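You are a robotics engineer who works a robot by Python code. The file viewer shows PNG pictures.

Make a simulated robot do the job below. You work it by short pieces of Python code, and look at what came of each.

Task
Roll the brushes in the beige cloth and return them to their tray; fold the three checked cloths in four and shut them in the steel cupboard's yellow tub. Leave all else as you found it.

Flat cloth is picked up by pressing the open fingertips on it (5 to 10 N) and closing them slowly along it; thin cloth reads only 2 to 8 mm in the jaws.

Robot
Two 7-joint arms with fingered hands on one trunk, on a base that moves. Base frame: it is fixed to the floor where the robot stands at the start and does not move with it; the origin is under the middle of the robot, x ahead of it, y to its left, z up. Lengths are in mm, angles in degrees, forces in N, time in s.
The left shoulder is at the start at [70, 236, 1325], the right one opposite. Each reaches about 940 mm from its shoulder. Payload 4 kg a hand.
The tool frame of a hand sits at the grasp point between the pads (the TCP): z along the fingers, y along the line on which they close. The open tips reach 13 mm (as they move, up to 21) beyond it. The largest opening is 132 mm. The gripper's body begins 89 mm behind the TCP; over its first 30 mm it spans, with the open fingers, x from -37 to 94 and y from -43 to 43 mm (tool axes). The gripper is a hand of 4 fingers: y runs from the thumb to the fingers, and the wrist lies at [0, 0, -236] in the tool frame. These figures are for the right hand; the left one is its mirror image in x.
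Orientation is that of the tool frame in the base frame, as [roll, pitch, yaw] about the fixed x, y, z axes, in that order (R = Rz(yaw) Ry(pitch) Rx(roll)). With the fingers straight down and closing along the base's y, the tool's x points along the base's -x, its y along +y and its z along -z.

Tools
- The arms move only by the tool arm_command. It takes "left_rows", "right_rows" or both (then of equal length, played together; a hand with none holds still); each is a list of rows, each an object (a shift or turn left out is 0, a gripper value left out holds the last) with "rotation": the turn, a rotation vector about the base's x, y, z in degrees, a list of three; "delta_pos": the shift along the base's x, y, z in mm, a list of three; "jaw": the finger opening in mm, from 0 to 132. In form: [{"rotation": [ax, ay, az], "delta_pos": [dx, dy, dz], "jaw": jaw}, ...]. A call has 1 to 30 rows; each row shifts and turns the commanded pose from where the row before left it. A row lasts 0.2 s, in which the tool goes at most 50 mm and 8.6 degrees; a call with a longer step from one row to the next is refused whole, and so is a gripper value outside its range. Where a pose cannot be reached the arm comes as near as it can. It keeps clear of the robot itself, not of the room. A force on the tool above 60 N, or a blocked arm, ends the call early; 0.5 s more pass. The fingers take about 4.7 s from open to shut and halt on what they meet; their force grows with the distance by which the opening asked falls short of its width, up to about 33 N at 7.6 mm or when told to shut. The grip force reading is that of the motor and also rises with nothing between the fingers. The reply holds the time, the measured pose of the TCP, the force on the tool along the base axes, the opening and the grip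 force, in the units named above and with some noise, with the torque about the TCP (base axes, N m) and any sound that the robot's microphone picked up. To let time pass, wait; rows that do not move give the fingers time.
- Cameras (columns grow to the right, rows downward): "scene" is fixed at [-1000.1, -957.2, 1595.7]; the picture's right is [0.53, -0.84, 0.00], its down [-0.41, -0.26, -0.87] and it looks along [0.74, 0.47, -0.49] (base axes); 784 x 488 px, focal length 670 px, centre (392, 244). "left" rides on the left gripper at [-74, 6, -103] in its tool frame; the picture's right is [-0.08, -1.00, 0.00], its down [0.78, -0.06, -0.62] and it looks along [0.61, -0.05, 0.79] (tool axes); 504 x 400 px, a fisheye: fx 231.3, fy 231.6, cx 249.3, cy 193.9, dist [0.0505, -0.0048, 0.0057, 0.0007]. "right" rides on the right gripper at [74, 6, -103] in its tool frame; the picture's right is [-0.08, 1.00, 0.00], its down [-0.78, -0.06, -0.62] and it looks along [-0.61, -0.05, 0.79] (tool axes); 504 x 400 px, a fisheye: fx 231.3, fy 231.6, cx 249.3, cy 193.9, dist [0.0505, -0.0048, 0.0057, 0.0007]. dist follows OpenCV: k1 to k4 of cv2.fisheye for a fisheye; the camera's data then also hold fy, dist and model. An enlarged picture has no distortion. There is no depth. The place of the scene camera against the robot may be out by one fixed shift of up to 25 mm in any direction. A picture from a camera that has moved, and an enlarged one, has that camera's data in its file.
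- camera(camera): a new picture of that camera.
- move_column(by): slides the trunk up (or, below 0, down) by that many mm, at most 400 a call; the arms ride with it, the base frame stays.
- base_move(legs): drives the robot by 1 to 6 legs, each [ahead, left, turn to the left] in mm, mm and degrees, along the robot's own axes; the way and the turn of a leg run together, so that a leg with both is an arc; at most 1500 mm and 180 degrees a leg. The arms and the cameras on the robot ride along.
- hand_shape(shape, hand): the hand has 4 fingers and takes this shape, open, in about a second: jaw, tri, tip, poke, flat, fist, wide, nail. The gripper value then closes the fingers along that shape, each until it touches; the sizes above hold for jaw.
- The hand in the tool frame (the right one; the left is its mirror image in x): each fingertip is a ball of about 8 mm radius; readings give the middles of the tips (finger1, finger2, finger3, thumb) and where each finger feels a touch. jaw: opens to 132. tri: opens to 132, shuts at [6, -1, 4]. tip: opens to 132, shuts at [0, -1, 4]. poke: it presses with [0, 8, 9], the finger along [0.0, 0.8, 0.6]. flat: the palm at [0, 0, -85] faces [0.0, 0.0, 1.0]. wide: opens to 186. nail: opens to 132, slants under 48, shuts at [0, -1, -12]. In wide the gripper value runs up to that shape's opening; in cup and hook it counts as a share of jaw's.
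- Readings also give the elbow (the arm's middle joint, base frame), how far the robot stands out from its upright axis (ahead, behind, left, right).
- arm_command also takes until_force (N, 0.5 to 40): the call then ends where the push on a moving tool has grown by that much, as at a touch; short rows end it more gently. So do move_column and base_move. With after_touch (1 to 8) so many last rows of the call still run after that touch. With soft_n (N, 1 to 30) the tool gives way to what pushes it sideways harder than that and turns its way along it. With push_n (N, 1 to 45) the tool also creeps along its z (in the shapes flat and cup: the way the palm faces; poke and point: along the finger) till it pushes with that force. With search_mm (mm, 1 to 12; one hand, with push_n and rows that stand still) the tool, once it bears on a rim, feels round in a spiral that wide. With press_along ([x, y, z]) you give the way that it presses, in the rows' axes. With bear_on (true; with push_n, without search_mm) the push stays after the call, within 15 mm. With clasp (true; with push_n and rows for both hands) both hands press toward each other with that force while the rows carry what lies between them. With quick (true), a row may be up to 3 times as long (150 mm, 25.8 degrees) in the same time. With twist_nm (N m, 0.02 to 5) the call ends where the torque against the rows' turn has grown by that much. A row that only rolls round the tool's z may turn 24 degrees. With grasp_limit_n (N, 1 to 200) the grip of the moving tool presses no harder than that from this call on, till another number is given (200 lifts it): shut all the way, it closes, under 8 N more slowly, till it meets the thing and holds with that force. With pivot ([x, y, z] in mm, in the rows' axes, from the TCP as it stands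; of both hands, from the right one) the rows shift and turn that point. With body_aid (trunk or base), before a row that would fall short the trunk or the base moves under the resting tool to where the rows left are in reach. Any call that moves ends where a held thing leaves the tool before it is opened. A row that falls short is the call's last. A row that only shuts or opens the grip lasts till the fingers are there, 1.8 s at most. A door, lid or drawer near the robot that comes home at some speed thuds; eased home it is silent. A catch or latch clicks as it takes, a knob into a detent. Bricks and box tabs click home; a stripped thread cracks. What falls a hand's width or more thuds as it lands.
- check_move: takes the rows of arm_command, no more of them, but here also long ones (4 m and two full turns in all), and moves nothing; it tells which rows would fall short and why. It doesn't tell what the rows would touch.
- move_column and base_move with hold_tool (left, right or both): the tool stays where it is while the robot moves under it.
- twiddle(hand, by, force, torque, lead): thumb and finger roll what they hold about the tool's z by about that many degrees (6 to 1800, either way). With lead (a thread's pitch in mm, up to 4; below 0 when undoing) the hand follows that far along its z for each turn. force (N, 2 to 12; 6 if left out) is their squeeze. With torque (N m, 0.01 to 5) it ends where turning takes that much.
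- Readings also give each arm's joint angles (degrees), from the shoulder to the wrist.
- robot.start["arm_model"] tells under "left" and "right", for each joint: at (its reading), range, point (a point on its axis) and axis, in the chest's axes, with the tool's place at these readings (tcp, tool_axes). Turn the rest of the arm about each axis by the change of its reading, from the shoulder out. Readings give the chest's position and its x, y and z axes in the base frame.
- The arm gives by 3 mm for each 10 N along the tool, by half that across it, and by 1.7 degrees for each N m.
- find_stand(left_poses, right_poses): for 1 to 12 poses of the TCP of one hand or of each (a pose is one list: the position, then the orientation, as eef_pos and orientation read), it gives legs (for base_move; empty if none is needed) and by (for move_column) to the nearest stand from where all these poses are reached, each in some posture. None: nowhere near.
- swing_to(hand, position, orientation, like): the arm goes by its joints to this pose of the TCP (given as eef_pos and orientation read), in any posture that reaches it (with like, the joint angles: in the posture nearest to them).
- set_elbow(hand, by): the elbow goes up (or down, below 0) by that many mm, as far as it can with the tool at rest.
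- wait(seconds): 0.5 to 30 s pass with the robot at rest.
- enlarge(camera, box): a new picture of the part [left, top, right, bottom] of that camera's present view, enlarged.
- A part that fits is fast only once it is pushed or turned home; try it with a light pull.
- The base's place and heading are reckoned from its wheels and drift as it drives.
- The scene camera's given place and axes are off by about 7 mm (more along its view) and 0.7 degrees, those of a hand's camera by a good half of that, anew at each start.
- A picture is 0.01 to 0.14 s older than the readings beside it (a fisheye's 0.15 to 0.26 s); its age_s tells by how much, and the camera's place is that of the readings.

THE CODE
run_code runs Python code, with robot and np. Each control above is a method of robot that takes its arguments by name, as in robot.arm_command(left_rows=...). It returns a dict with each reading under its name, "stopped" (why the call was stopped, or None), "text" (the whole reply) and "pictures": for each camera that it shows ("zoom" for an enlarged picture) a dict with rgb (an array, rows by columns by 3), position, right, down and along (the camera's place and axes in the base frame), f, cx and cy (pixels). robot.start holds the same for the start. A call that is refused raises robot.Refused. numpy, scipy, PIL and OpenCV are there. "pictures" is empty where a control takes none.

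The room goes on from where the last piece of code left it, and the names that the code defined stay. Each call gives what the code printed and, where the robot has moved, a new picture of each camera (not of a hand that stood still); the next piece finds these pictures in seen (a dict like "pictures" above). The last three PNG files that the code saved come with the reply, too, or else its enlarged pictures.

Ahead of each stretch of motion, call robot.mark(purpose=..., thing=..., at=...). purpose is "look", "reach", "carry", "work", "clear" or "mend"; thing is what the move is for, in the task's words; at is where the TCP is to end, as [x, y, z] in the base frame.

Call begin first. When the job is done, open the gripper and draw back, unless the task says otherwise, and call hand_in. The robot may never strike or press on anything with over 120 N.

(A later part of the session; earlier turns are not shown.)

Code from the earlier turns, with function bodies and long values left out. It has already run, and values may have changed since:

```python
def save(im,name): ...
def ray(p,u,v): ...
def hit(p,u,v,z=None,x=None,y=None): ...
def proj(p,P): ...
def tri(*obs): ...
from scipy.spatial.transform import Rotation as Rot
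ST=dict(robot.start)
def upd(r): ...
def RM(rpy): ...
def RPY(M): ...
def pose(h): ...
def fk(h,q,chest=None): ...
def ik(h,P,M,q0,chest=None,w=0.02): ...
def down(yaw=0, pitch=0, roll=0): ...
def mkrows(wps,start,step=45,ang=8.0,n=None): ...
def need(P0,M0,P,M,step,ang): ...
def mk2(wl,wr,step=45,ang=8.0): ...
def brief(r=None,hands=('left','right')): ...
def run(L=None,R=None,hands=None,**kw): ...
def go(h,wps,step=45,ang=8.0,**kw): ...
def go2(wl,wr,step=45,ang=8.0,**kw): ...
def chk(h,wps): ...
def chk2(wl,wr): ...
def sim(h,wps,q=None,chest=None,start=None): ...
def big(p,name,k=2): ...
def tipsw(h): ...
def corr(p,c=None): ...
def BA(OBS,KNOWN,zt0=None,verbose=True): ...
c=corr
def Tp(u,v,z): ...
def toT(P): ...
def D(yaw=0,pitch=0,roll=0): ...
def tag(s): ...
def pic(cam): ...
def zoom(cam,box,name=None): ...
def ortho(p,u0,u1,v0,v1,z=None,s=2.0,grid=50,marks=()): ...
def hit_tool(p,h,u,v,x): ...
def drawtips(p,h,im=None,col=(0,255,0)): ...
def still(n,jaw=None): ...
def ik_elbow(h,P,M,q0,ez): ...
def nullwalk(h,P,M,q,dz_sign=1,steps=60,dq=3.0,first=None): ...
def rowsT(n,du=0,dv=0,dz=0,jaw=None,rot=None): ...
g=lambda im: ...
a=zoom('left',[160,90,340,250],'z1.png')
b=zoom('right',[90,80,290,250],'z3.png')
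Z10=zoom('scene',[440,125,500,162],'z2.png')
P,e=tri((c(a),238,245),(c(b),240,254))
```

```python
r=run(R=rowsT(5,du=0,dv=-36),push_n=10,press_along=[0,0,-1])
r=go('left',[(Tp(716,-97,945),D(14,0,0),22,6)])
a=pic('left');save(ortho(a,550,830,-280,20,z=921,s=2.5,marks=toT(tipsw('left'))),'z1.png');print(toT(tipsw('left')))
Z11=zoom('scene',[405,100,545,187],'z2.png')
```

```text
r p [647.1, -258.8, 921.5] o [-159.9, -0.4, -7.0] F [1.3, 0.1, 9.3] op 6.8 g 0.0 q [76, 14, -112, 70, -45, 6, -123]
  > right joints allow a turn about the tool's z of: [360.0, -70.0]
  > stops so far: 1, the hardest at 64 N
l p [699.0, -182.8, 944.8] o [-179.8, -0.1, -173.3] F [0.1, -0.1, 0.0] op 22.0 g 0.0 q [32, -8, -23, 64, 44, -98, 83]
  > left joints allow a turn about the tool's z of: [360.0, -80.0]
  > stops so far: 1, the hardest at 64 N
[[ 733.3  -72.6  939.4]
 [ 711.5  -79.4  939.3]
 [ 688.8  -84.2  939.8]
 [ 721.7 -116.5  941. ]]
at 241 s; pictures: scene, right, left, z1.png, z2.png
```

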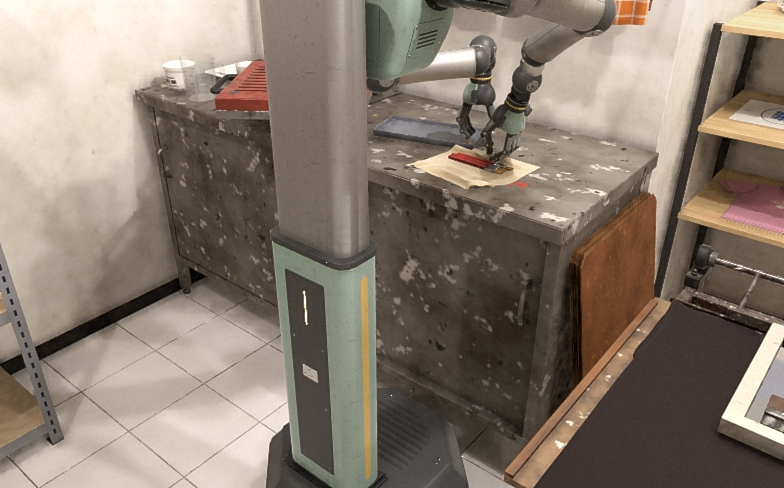

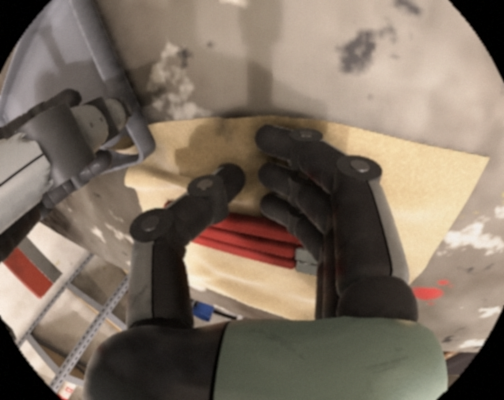

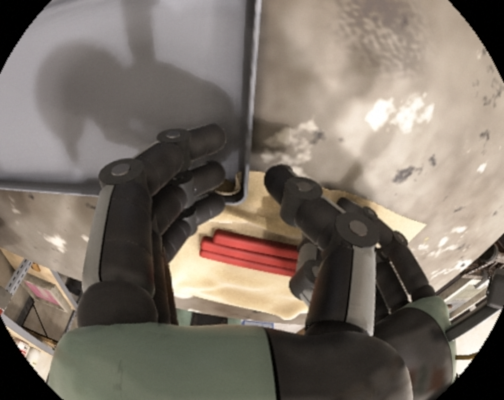

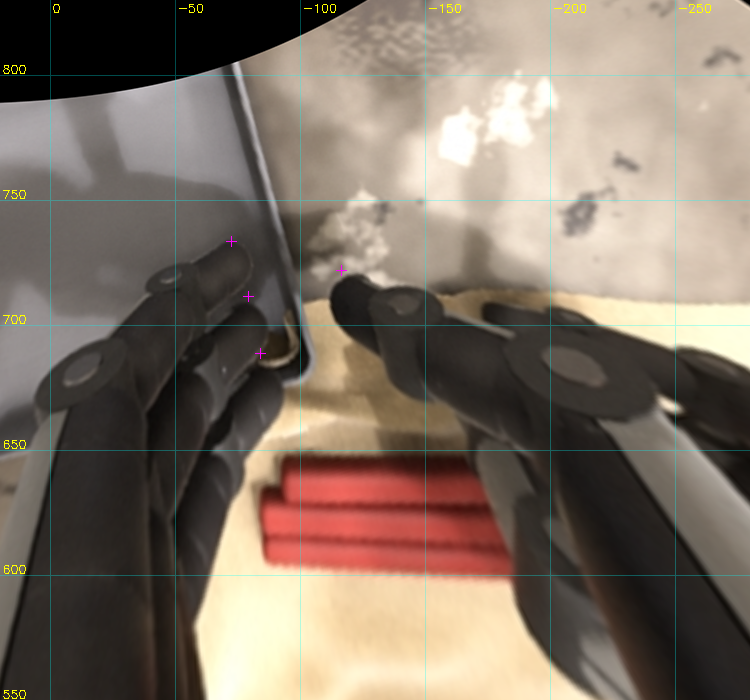

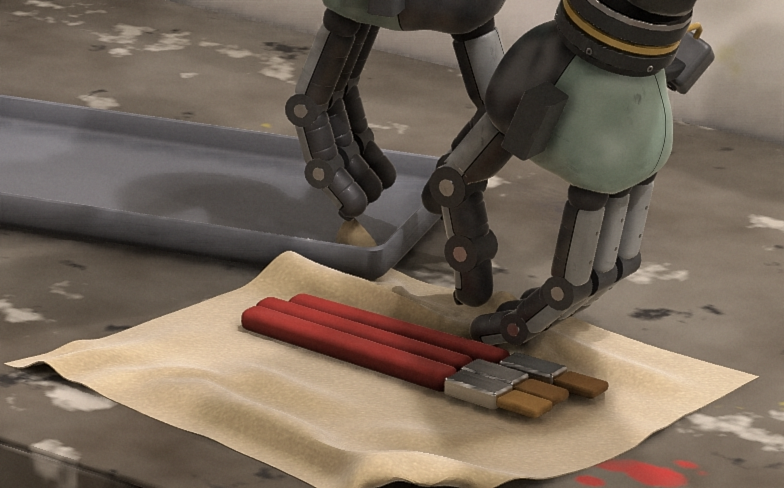

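```python
r=go('left',[(Tp(731,-91,935),D(14,0,0),22,2),(Tp(731,-91,915),D(14,0,2),22,6)],until_force=3)
print(toT(tipsw('left')))
r=run(L=still(2,0),grasp_limit_n=200)
r=run(R=still(5),push_n=35,press_along=[0,0,-1],bear_on=True)
r=run(L=rowsT(12,du=7,dv=30,dz=3),until_force=20,hands=['left','right'])
print(toT(pose('left')[0]),ST['left_torque'])
Z11=zoom('scene',[425,110,515,166],'z2.png')
a=zoom('left',[150,120,330,280],'z1.png')
```

```text
STOPPED: stopped in row 8 (left hand): the force on the tool changed by as much as was asked; the commanded pose now lies on the row's line, as far along as the tool got
l p [714.1, -178.7, 919.5] o [178.5, 0.3, -172.9] F [0.4, 0.0, 0.9] op 22.0 g 0.1 q [34, -11, -19, 55, 42, -91, 84]
  > left joints allow a turn about the tool's z of: [360.0, -40.0]
  > stops so far: 1, the hardest at 64 N
  > stopped in row 8 (left hand): the force on the tool changed by as much as was asked; the commanded pose now lies on the row's line, as far along as the tool got
[[ 747.1  -67.2  915.3]
 [ 725.9  -73.4  914.6]
 [ 703.2  -78.4  914.9]
 [ 736.3 -110.4  915.1]]
l p [714.5, -177.8, 919.2] o [178.5, 0.3, -172.8] F [-0.3, -0.7, 0.9] op 0.0 g 33.4 q [34, -11, -19, 55, 42, -91, 84]
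  > left joints allow a turn about the tool's z of: [360.0, -40.0]
  > stops so far: 1, the hardest at 64 N
r p [649.2, -259.5, 914.9] o [-159.6, -0.7, -7.1] F [-2.9, -3.9, 37.9] op 6.0 g 0.0 q [75, 14, -112, 67, -44, 7, -124]
  > right joints allow a turn about the tool's z of: [360.0, -70.0]
  > stops so far: 1, the hardest at 64 N
l p [723.2, -151.9, 923.7] o [178.7, 0.4, -172.6] F [-1.3, -8.9, -1.5] op 0.0 g 32.8 q [35, -9, -16, 55, 41, -91, 82]
r p [650.1, -254.0, 920.0] o [-159.2, -0.5, -6.8] F [0.8, 4.7, 33.8] op 6.0 g 0.0 q [76, 13, -112, 67, -44, 8, -124]
  > left joints allow a turn about the tool's z of: [360.0, -80.0]
  > stops so far: 1, the hardest at 64 N
[736.2 -63.9 923.7] [0.03, -0.07, 0.2]
at 251 s; pictures: scene, right, left, z2.png, z1.png
```

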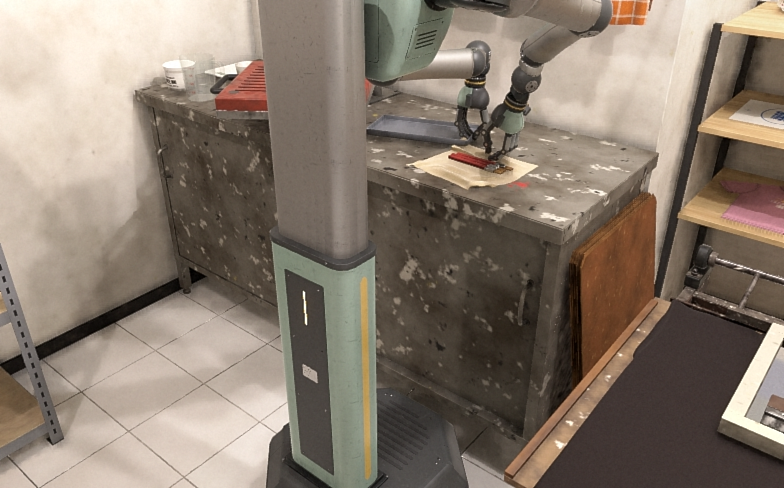

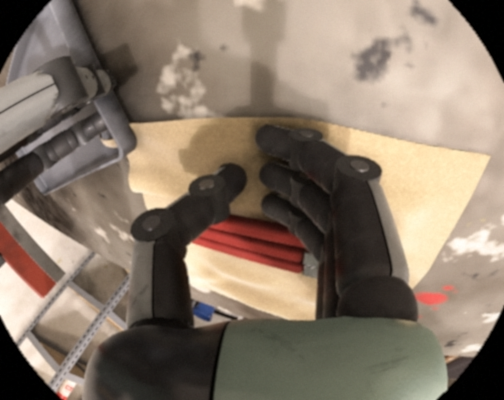

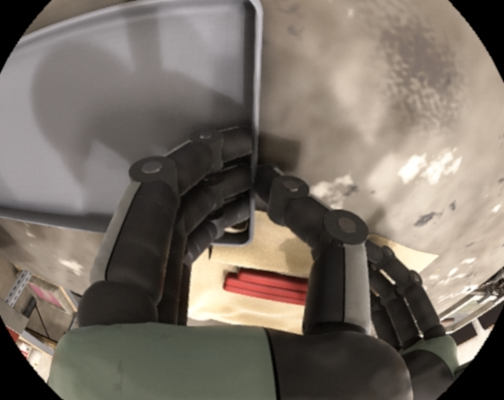

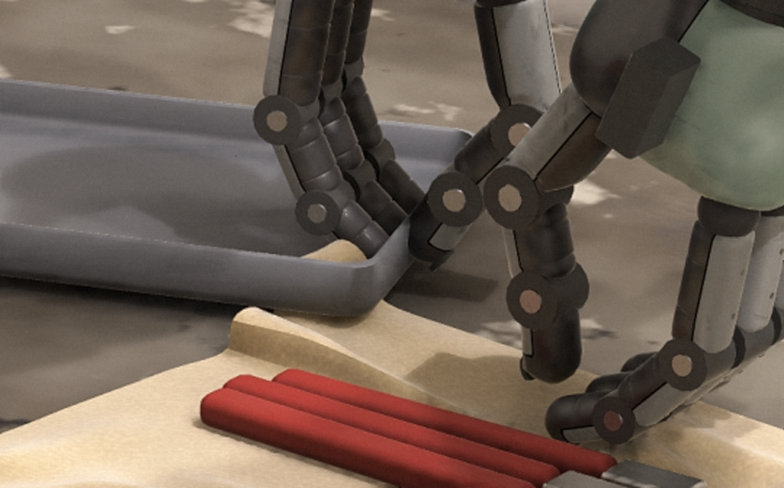

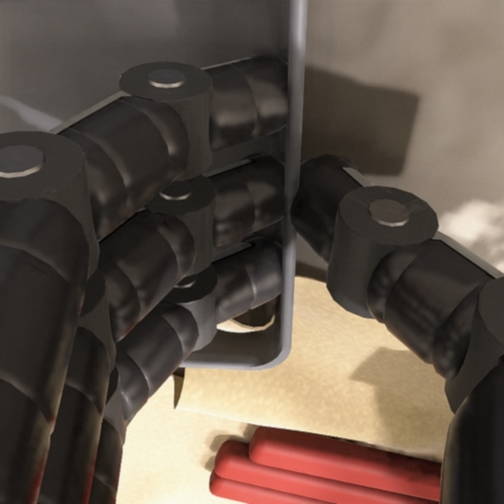

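```python
r=run(L=rowsT(12,du=5,dv=24,dz=3),until_force=16,hands=['left','right'])
print(toT(pose('left')[0]),ST['left_torque'])
Z11=zoom('scene',[425,110,515,166],'z2.png')
a=zoom('left',[150,120,330,280],'z1.png')
```

```text
l p [729.0, -132.3, 927.2] o [178.8, 0.2, -172.4] F [-4.7, -15.5, -2.2] op 0.0 g 33.0 q [35, -7, -15, 56, 40, -92, 81]
r p [651.7, -251.0, 918.8] o [-158.7, -0.6, -6.7] F [4.3, 9.6, 33.7] op 5.2 g 0.1 q [75, 13, -112, 67, -44, 8, -124]
  > left joints allow a turn about the tool's z of: [360.0, -120.0]
  > stops so far: 1, the hardest at 64 N
[739.6 -43.8 927.2] [-0.05, -0.03, 0.41]
at 254 s; pictures: scene, left, z2.png, z1.png
```

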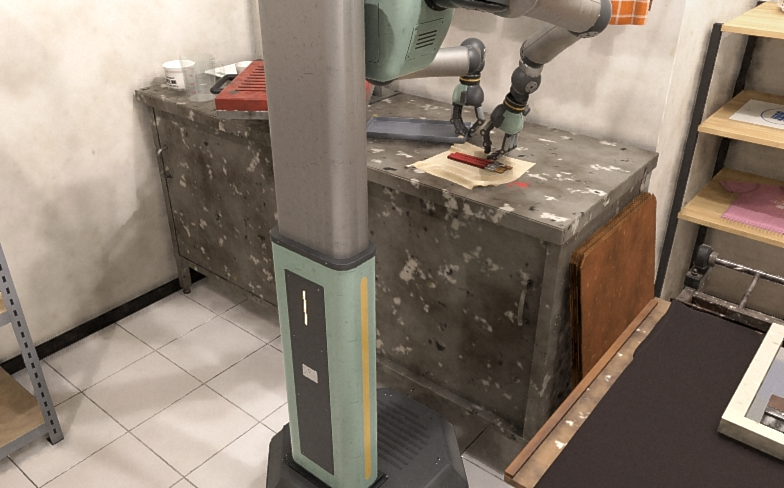

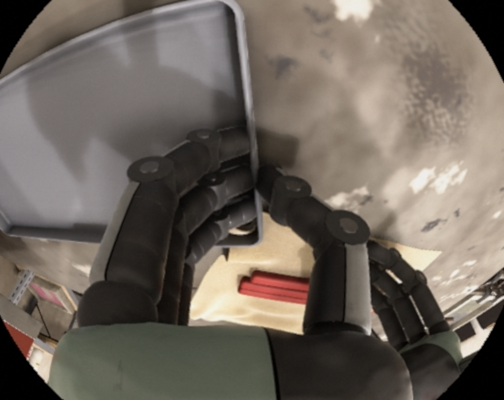

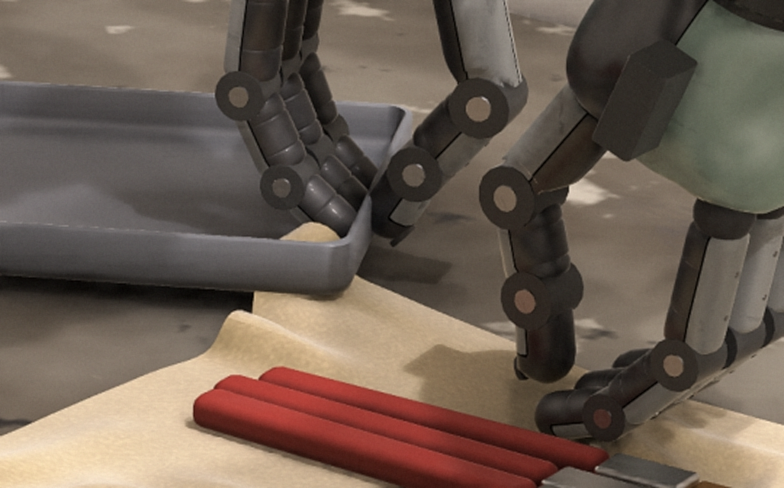

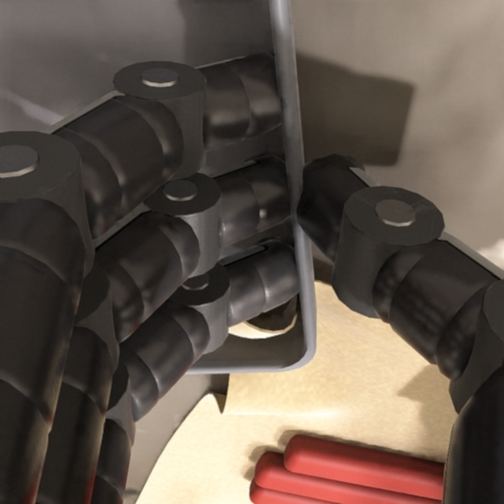

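```python
r=run(L=rowsT(4,du=-5,dv=-26,dz=-5))
r=run(R=still(3),push_n=14,press_along=[0,0,-1],bear_on=True)
r=run(L=still(1,20)+rowsT(1,dz=3)+rowsT(2,du=24,dv=7))
a=pic('left');save(ortho(a,550,880,-280,100,z=921,s=2.2,marks=toT(tipsw('left'))),'z1.png');print(toT(tipsw('left')),toT(tipsw('right')))
a=zoom('left',[150,120,330,280],'z3.png')
Z11=zoom('scene',[365,100,545,212],'z2.png')
```

```text
l p [723.4, -149.4, 921.7] o [178.5, 0.3, -172.5] F [-0.5, -1.0, -0.5] op 0.0 g 33.4 q [35, -9, -16, 54, 41, -91, 82]
  > left joints allow a turn about the tool's z of: [360.0, -70.0]
  > stops so far: 1, the hardest at 64 N
r p [650.8, -254.2, 924.5] o [-159.5, -0.8, -7.0] F [4.9, 6.0, 17.0] op 6.0 g 0.0 q [76, 14, -112, 69, -44, 6, -123]
  > right joints allow a turn about the tool's z of: [360.0, -70.0]
  > stops so far: 1, the hardest at 64 N
l p [749.6, -147.4, 924.4] o [178.5, 0.3, -172.6] F [0.3, -0.3, 0.2] op 20.8 g 0.2 q [40, -10, -12, 47, 38, -88, 82]
  > left joints allow a turn about the tool's z of: [360.0, -130.0]
  > stops so far: 1, the hardest at 64 N
[[779.7 -33.  920.5]
 [757.6 -38.9 919.8]
 [736.2 -43.8 919.1]
 [766.6 -75.4 919.6]] [[ 699.2 -189.   911.3]
 [ 676.6 -188.1  911.8]
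 [ 652.8 -188.5  910.9]
 [ 675.7 -166.3  920.3]]
at 260 s; pictures: scene, right, left, z1.png, z3.png, z2.png
```

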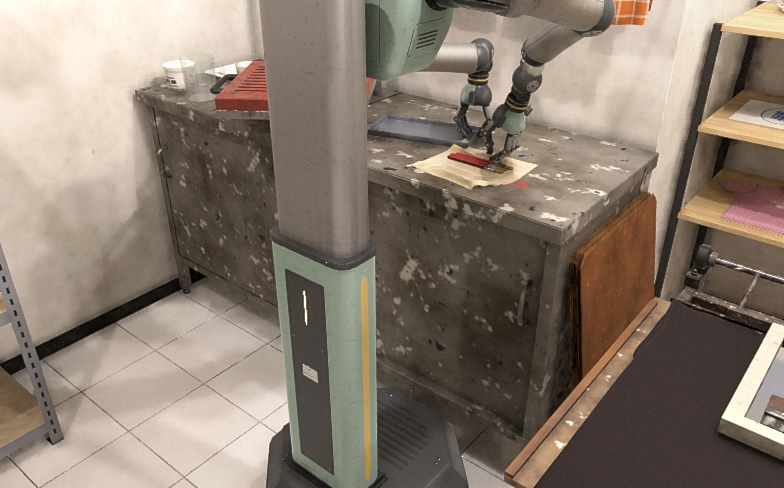

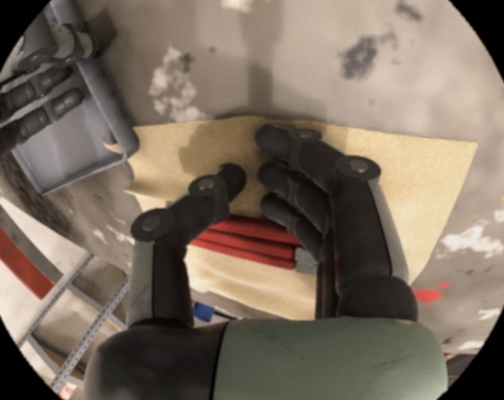

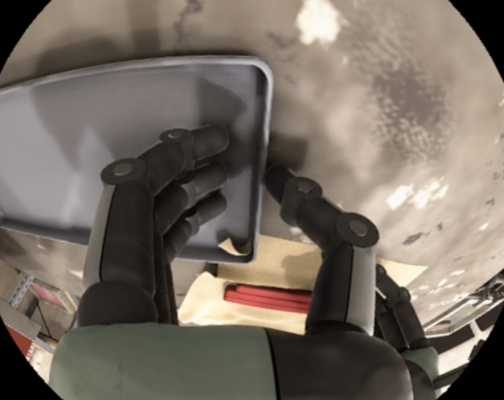

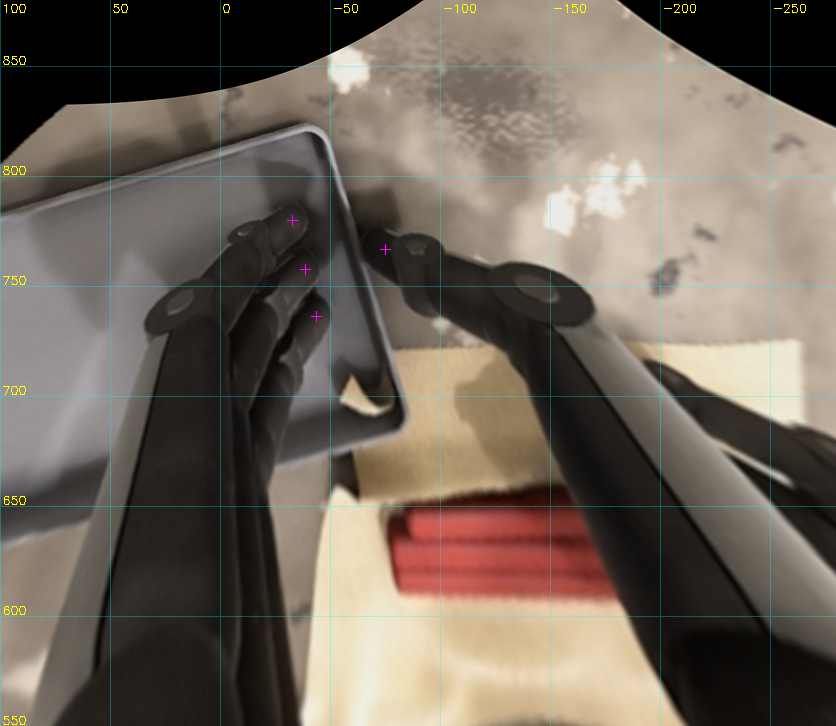

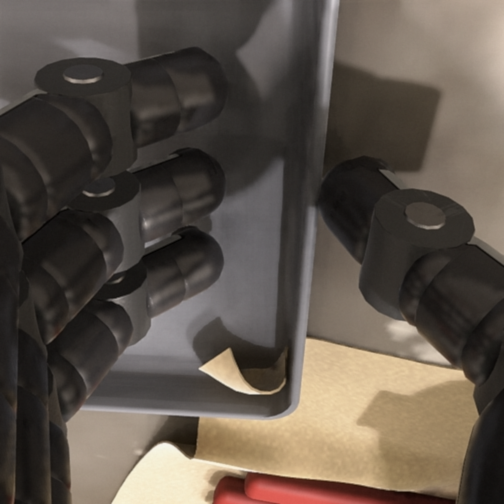

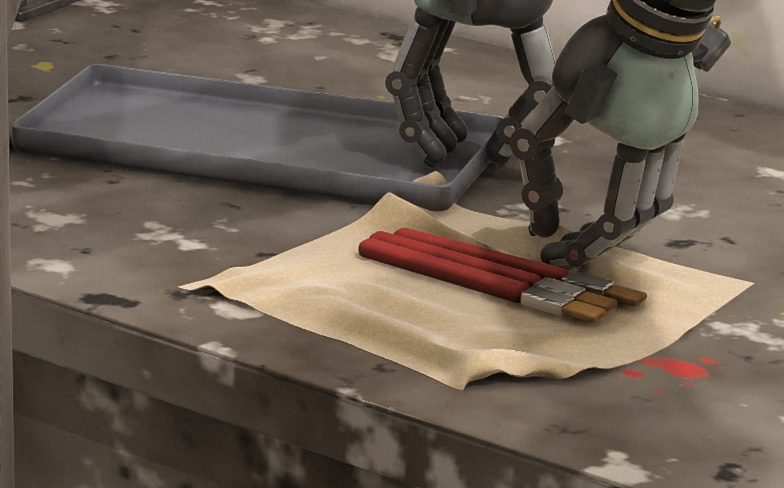

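```python
r=go('left',[(Tp(761,-61,920.5),D(17,0,2),None,2)])
r=run(L=still(2,0),grasp_limit_n=200)
def Rz(a): return Rot.from_euler('z',a,degrees=True).as_matrix()
riv=np.array([697,-75,0.]);off=toT(pose('left')[0])-riv
wl=[]
for s in (0.25,.5,.75,1):
    a_=42*s;rv=riv+np.array([52*s,-11*s*s,0]);P=rv+Rz(a_)@off;P[2]=920.5+min(1,s*3)*6
    wl.append((Tp(*P),D(17+a_,0,2),None,3))
print(toT(wl[-1][0]))
r=chk('left',wl)
if 'every row' in r['text']:
    r=go('left',wl,until_force=8)
a=pic('left');save(ortho(a,500,880,-280,150,z=921,s=2),'z1.png')
a=zoom('left',[150,120,350,320],'z3.png')
Z11=zoom('scene',[365,100,545,212],'z2.png')
```

```text
l p [747.8, -151.3, 920.6] o [177.8, 0.5, -170.2] F [0.3, 0.2, -0.2] op 20.0 g 0.0 q [40, -11, -13, 45, 39, -87, 84]
  > left joints allow a turn about the tool's z of: [360.0, -100.0]
  > stops so far: 1, the hardest at 64 N
l p [747.7, -151.7, 920.2] o [177.8, 0.5, -170.2] F [0.0, -0.6, 0.2] op 2.5 g 32.9 q [40, -11, -13, 45, 39, -87, 84]
  > left joints allow a turn about the tool's z of: [360.0, -100.0]
  > stops so far: 1, the hardest at 64 N
[786.7 -33.  926.5]
every row is in reach
left fingertips at the last pose, as now bent (base frame): [[790.0, -107.0, 924.0], [776.0, -126.0, 924.0], [762.0, -144.0, 922.0], [787.0, -134.0, 925.0]]
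l p [777.4, -128.0, 926.1] o [178.8, 1.7, -127.8] F [-4.4, -2.1, -1.0] op 2.5 g 32.9 q [51, -13, 0, 29, 48, -76, 113]
  > left joints allow a turn about the tool's z of: [360.0, -70.0]
  > stops so far: 1, the hardest at 64 N
at 266 s; pictures: scene, left, z1.png, z3.png, z2.png
```

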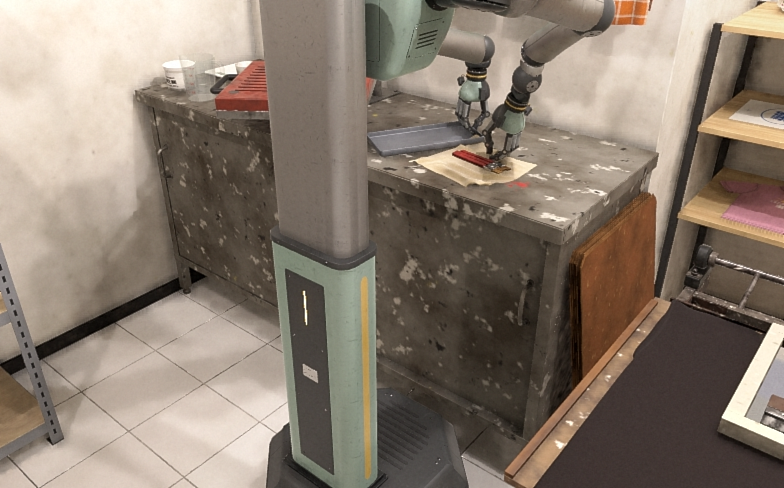

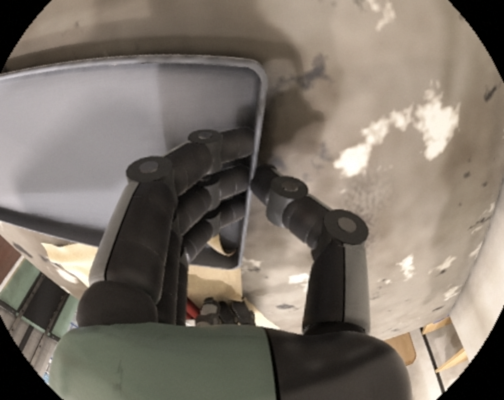

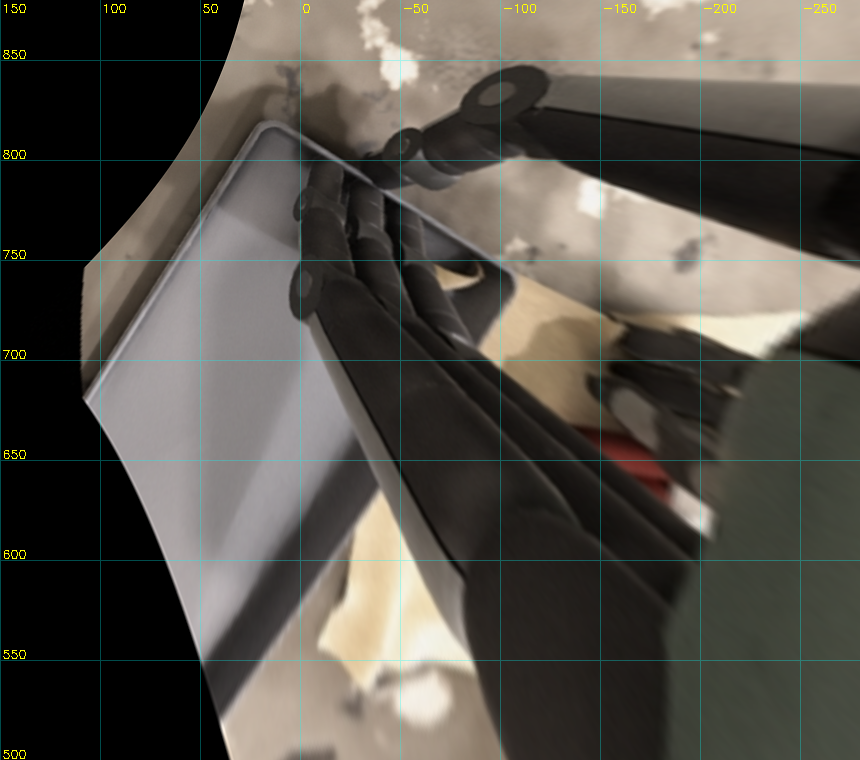

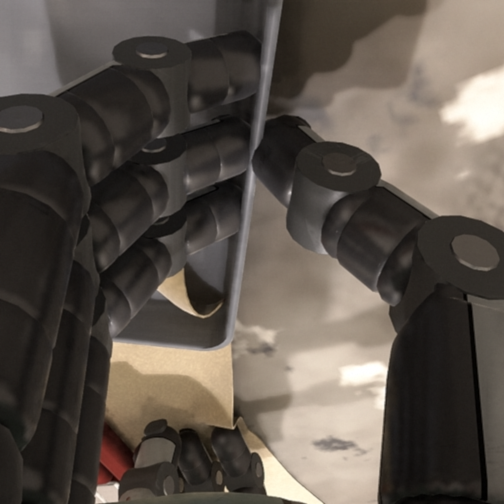

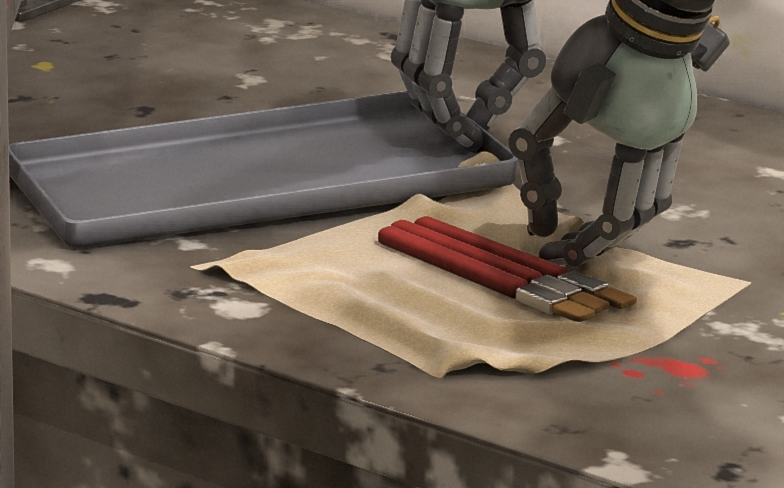

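```python
r=run(L=rowsT(2,du=-4,dv=-4,dz=-6))
wr=[(Tp(678,-180,940),D(178,0,12),42,3),(Tp(698,-178,932),D(172,0,0),42,4)]
r=chk('right',wr+[(Tp(698,-178,916),None),(Tp(700,-160,916),None),(Tp(695,-145,950),D(165,0,15)),(Tp(688,-118,985),D(160,0,28))])
r=go('right',wr)
b=pic('right');save(ortho(b,550,830,-330,0,z=904,s=2.5,marks=toT(tipsw('right'))),'z1.png');print(toT(tipsw('right')))
Z11=zoom('scene',[405,100,555,193],'z2.png')
```

```text
l p [774.1, -130.6, 920.3] o [178.9, 1.8, -127.7] F [-2.3, -0.6, 0.0] op 2.2 g 33.8 q [50, -14, 0, 29, 48, -75, 113]
  > left joints allow a turn about the tool's z of: [360.0, -70.0]
  > stops so far: 1, the hardest at 64 N
right hand would fall short: row 9 (row 9: the arm would meet the other arm; short by 17.0 mm and 0.0 degrees; another posture of the arm reaches the last pose; with body_aid the robot looks for a place from which the rows are in reach)
right fingertips at the last pose, as now bent (base frame): [[681.0, -217.0, 965.0], [661.0, -206.0, 969.0], [640.0, -198.0, 972.0], [671.0, -189.0, 980.0]]
r p [668.6, -261.3, 924.1] o [179.8, 0.4, -14.9] F [0.7, -0.8, 0.4] op 40.5 g 0.1 q [78, -6, -118, 48, -63, 8, -114]
  > right joints allow a turn about the tool's z of: [360.0, -80.0]
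  > stops so far: 1, the hardest at 64 N
[[ 714.2 -211.3  919.9]
 [ 690.7 -208.1  919.6]
 [ 668.3 -204.9  918.3]
 [ 699.4 -149.1  919.1]]
at 269 s; pictures: scene, right, left, z1.png, z2.png
```

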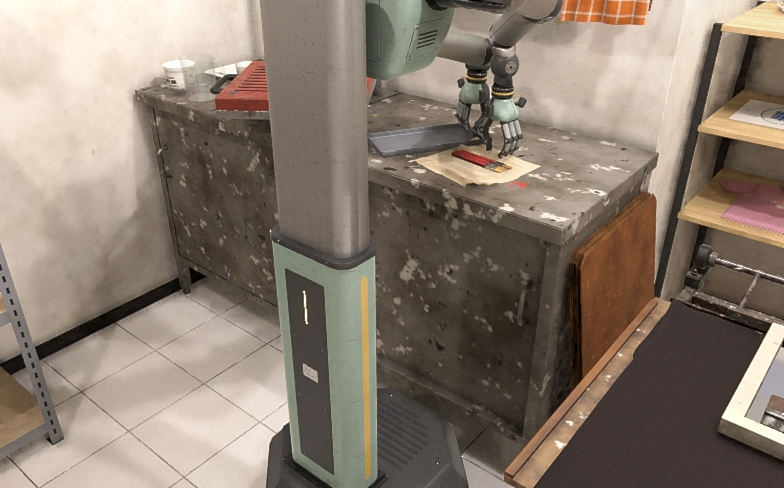

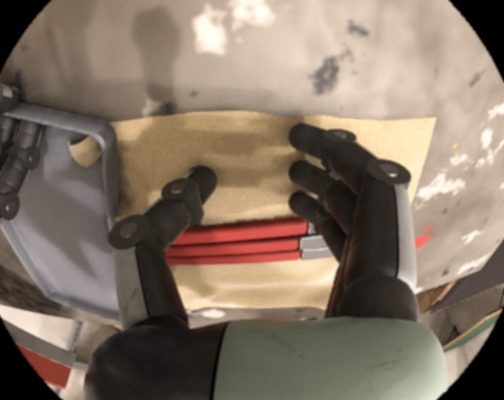

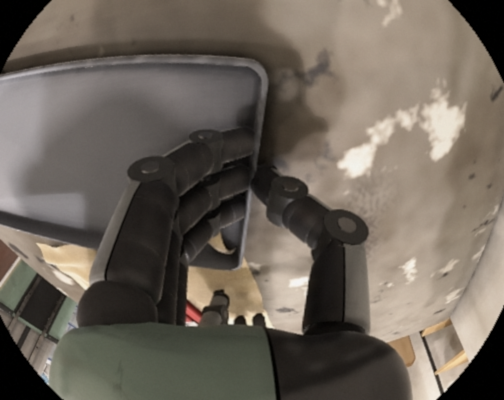

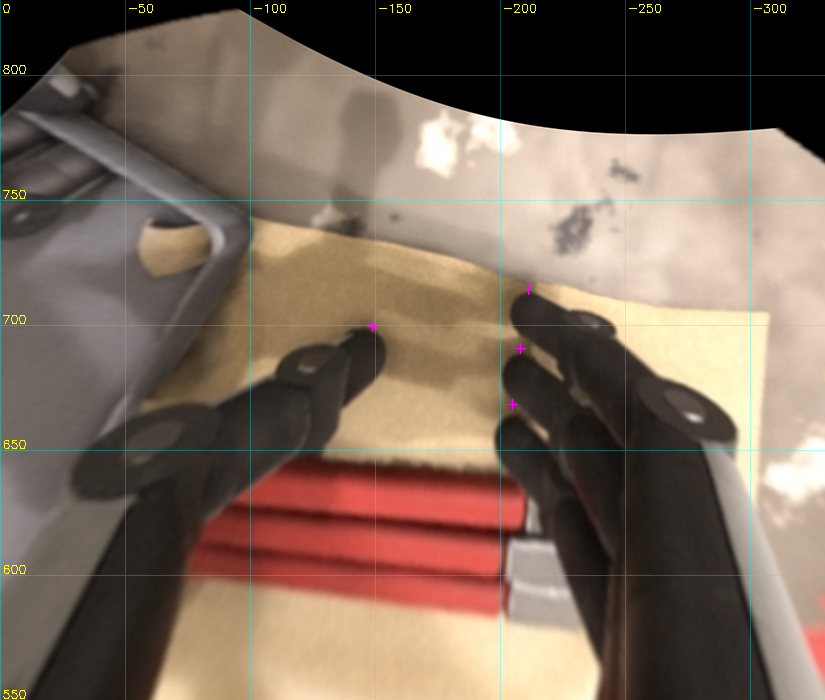

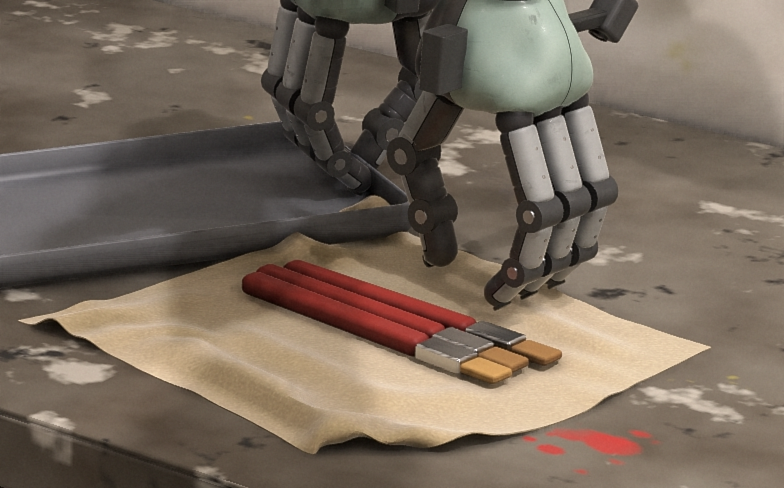

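```python
r=go('right',[(Tp(712,-168,919),D(168,0,0),42,2)])
r=run(R=still(4),push_n=9)
r=run(R=rowsT(7,du=3,dv=16,jaw=0)+still(4,0),push_n=9,grasp_limit_n=200)
P=toT(pose('right')[0]);print(P,ST['right_fingertips'])
for wr in ([(Tp(700,-150,928),D(160,0,10)),(Tp(695,-140,950),D(158,0,25)),(Tp(706,-128,975),D(158,0,35))],):
    chk('right',wr)
b=zoom('right',[60,90,330,270],'z1.png')
```

```text
r p [678.2, -256.2, 921.2] o [179.8, 0.4, -16.9] F [1.0, -0.7, 0.1] op 40.5 g 0.0 q [77, -9, -119, 41, -63, 11, -115]
  > right hand out of reach, approached as far as the arm can: row 2 (row 2: the arm would meet the other arm; short by 9.0 mm and 2.0 degrees)
  > right joints allow a turn about the tool's z of: [360.0, 0.0]
  > stops so far: 1, the hardest at 64 N
r p [679.7, -255.8, 917.5] o [179.9, 0.1, -17.0] F [-0.5, -1.3, 9.6] op 41.5 g 0.1 q [74, -9, -112, 36, -66, 6, -120]
  > right joints allow a turn about the tool's z of: [360.0, 0.0]
  > stops so far: 1, the hardest at 64 N
r p [680.2, -253.1, 917.7] o [-179.7, 0.0, -16.9] F [2.4, 1.1, 6.8] op 15.5 g 0.0 q [85, -13, -144, 50, -42, 26, -92]
  > right hand out of reach, approached as far as the arm can: row 1 (row 1: the arm would meet the robot's body; short by 1.0 mm and 0.0 degrees)
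  > right joints allow a turn about the tool's z of: [20.0, -80.0]
  > the right forearm leant on something, up to 18 N
  > stops so far: 1, the hardest at 64 N
[ 705.7 -169.5  917.7] [[23.5, 15.5, 4.5], [-0.1, 11.8, 5.6], [-23.0, 11.8, 4.0], [0.0, -19.1, 3.0]]
every row is in reach
right fingertips at the last pose, as now bent (base frame): [[698.0, -231.0, 955.0], [679.0, -219.0, 962.0], [659.0, -209.0, 967.0], [693.0, -198.0, 978.0]]
at 273 s; pictures: scene, right, z1.png
```

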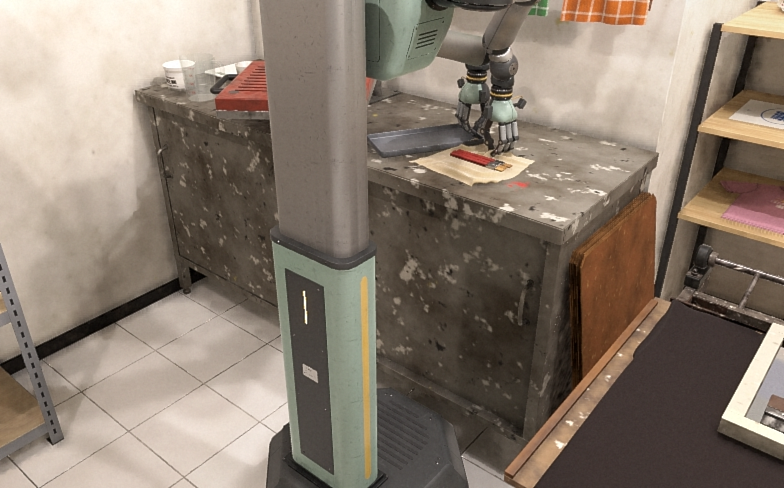

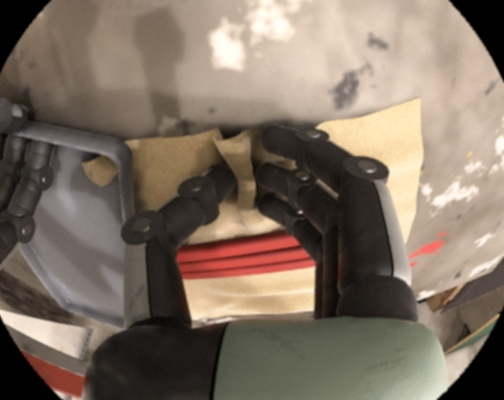

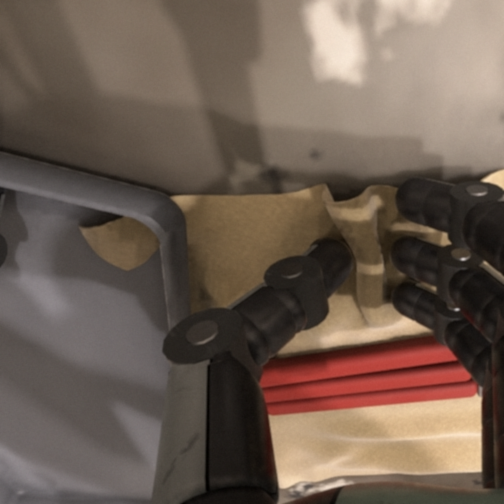

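```python
r=run(R=still(4,0),grasp_limit_n=200)
print(ST['right_fingertips'],toT(ST['right_elbow']),toT(ST['left_elbow']))
b=zoom('right',[60,90,330,270],'z1.png')
wr=[(Tp(696,-156,928),D(160,3,12),None,3),(Tp(692,-143,948),D(158,3,25),None,3)]
r=chk('right',wr)
if 'every row' in r['text'] and ST['right_gripper_force']>10:
    r=go('right',wr,until_force=6,hands=['left','right'])
Z11=zoom('scene',[425,100,535,168],'z2.png')
b=zoom('right',[60,70,330,270],'z3.png')
```

```text
r p [680.5, -252.1, 917.2] o [-179.8, 0.0, -16.8] F [2.8, 3.2, 6.5] op 2.2 g 33.4 q [85, -13, -144, 50, -42, 27, -92]
  > right joints allow a turn about the tool's z of: [20.0, -80.0]
  > stops so far: 1, the hardest at 64 N
[[22.8, -13.1, -2.2], [0.1, 6.3, 5.0], [-22.5, -15.9, -3.5], [-0.5, -10.2, 0.5]] [ 506.  -320.5 1397. ] [ 454.8  -29.8 1256. ]
every row is in reach
right fingertips at the last pose, as now bent (base frame): [[694.0, -230.0, 951.0], [666.0, -231.0, 938.0], [655.0, -206.0, 957.0], [673.0, -219.0, 949.0]]
l p [774.3, -130.9, 920.8] o [178.9, 1.8, -127.6] F [-2.6, -0.7, 0.4] op 2.2 g 33.1 q [50, -14, 0, 30, 49, -76, 112]
r p [667.1, -228.5, 945.0] o [-156.0, 6.6, -26.9] F [2.3, 0.8, -0.7] op 0.0 g 32.6 q [83, 11, -122, 72, -33, 11, -93]
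  > right joints allow a turn about the tool's z of: [340.0, -100.0]
  > stops so far: 1, the hardest at 64 N
at 278 s; pictures: scene, right, z1.png, z2.png, z3.png
```

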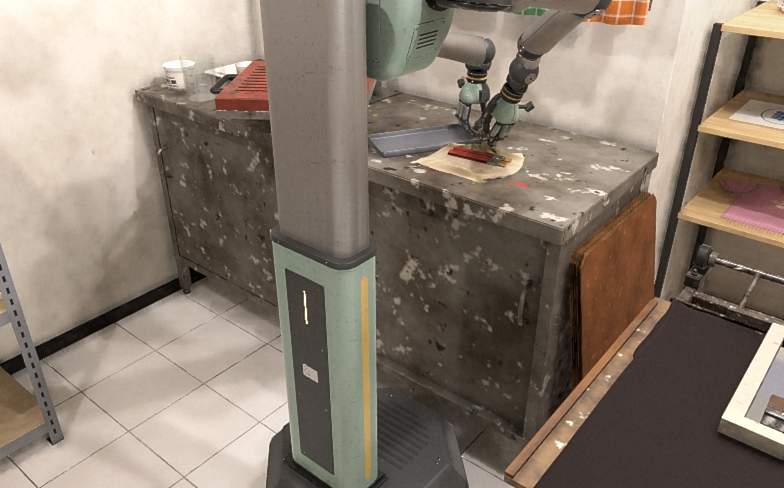

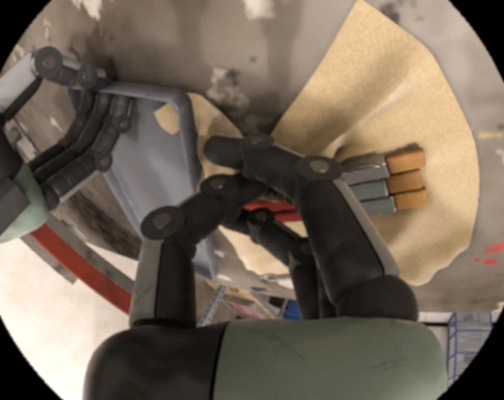

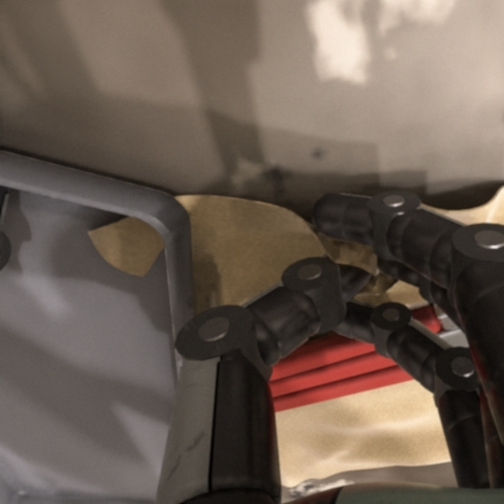

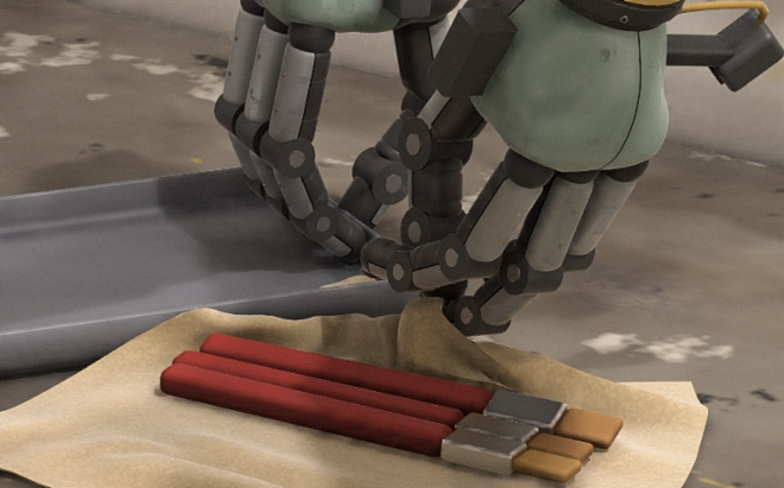

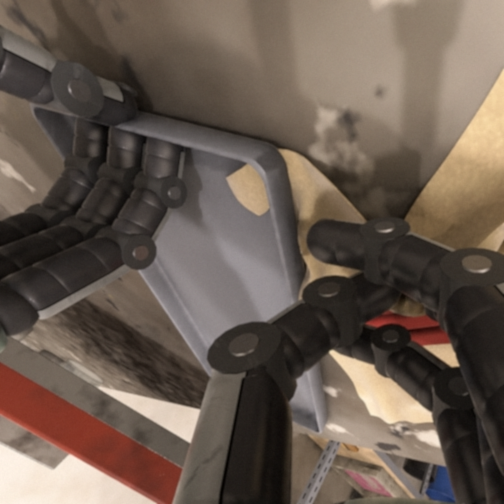

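```python
wr=[(Tp(688,-140,985),D(158,3,30),None,8)]
r=chk('right',wr)
if 'every row' in r['text']:
    r=go('right',wr,until_force=7,hands=['left','right'])
Z11=zoom('scene',[425,100,535,168],'z2.png')
b=zoom('right',[100,70,330,270],'z3.png')
a=zoom('left',[150,150,330,320],'z1.png')
```

```text
every row is in reach
right fingertips at the last pose, as now bent (base frame): [[694.0, -221.0, 992.0], [663.0, -226.0, 972.0], [653.0, -200.0, 999.0], [667.0, -221.0, 987.0]]
STOPPED: stopped in row 8 (right hand): the force on the tool changed by as much as was asked; the commanded pose now lies on the row's line, as far along as the tool got
l p [772.5, -133.6, 923.1] o [178.7, 0.6, -128.0] F [-4.2, -1.5, 2.6] op 2.0 g 33.3 q [50, -14, 0, 30, 49, -77, 112]
r p [668.1, -222.4, 975.0] o [-151.7, 7.4, -26.7] F [3.3, 1.7, -3.7] op 0.0 g 32.4 q [84, 15, -119, 77, -31, 11, -92]
  > right joints allow a turn about the tool's z of: [320.0, -100.0]
  > stops so far: 1, the hardest at 64 N
  > stopped in row 8 (right hand): the force on the tool changed by as much as was asked; the commanded pose now lies on the row's line, as far along as the tool got
at 281 s; pictures: scene, right, left, z2.png, z3.png, z1.png
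```

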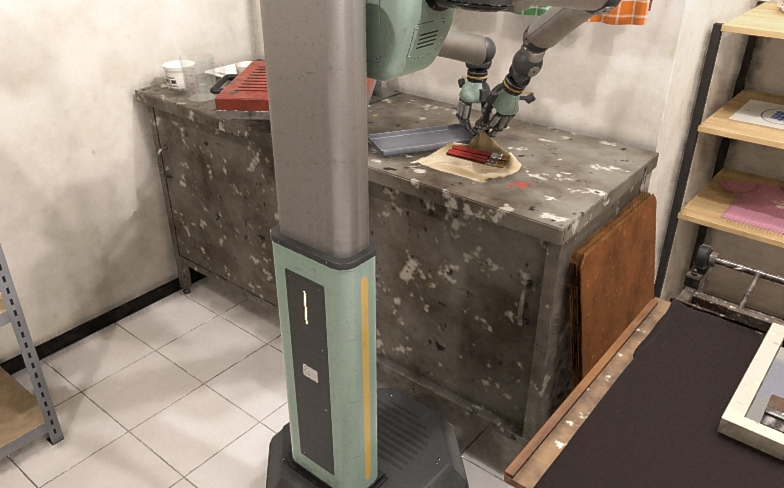

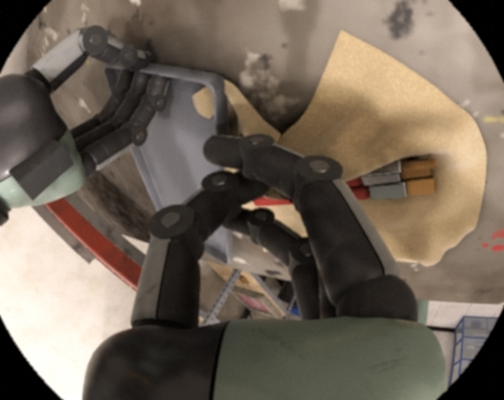

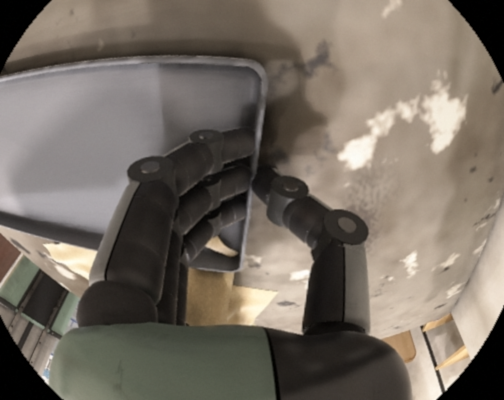

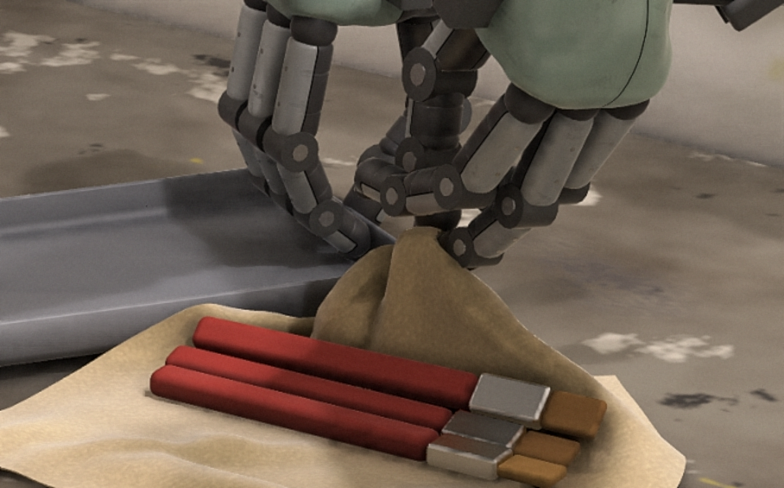

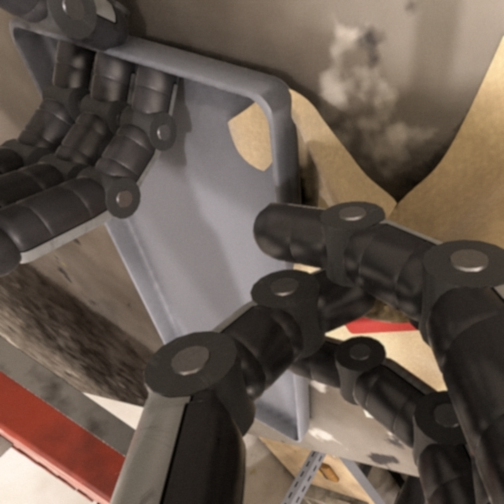

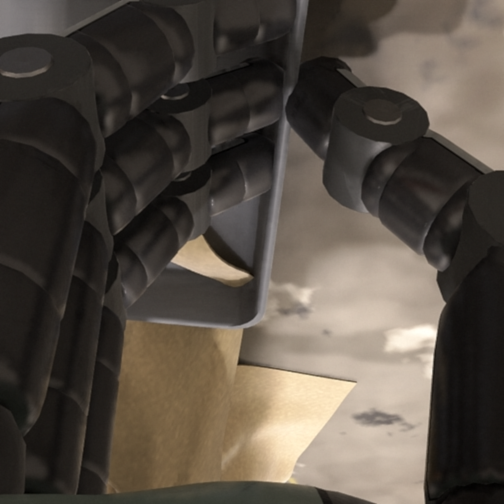

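```python
wr=[(Tp(684,-138,958),D(158,3,32),None,2),(Tp(662,-118,946),D(152,3,35),None,4),(Tp(640,-92,942),D(146,3,36),None,5),(Tp(622,-78,942),D(146,3,36),None,5)]
r=chk('right',wr+[(Tp(690,-105,995),D(152,3,45))])
r=go('right',wr[:1])
r=go('right',wr[1:],until_force=7,hands=['left','right'])
print(toT(pose('right')[0]))
Z11=zoom('scene',[405,100,535,181],'z2.png')
b=zoom('right',[100,30,330,230],'z3.png')
a=zoom('left',[130,170,310,330],'z1.png')
```

```text
every row is in reach
right fingertips at the last pose, as now bent (base frame): [[699.0, -191.0, 1002.0], [666.0, -188.0, 980.0], [660.0, -171.0, 1015.0], [671.0, -189.0, 995.0]]
r p [661.9, -220.4, 959.2] o [-148.6, 8.9, -25.3] F [1.9, 0.5, -0.8] op 0.0 g 33.0 q [81, 17, -119, 76, -27, 12, -95]
  > right joints allow a turn about the tool's z of: [340.0, -90.0]
  > stops so far: 1, the hardest at 64 N
STOPPED: stopped in row 9 (right hand): the force on the tool changed by as much as was asked; the commanded pose now lies on the row's line, as far along as the tool got
l p [768.7, -133.5, 921.8] o [178.2, 0.0, -129.0] F [-4.2, 0.8, 0.4] op 1.8 g 32.7 q [50, -14, 0, 30, 48, -78, 111]
r p [633.0, -178.8, 943.2] o [-147.1, 15.3, -33.9] F [3.4, -0.5, -1.4] op 0.0 g 32.9 q [76, 16, -115, 78, -26, 6, -86]
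  > right joints allow a turn about the tool's z of: [320.0, -110.0]
  > stops so far: 1, the hardest at 64 N
  > stopped in row 9 (right hand): the force on the tool changed by as much as was asked; the commanded pose now lies on the row's line, as far along as the tool got
[ 649.9 -101.5  943.2]
at 288 s; pictures: scene, right, left, z2.png, z3.png, z1.png
```

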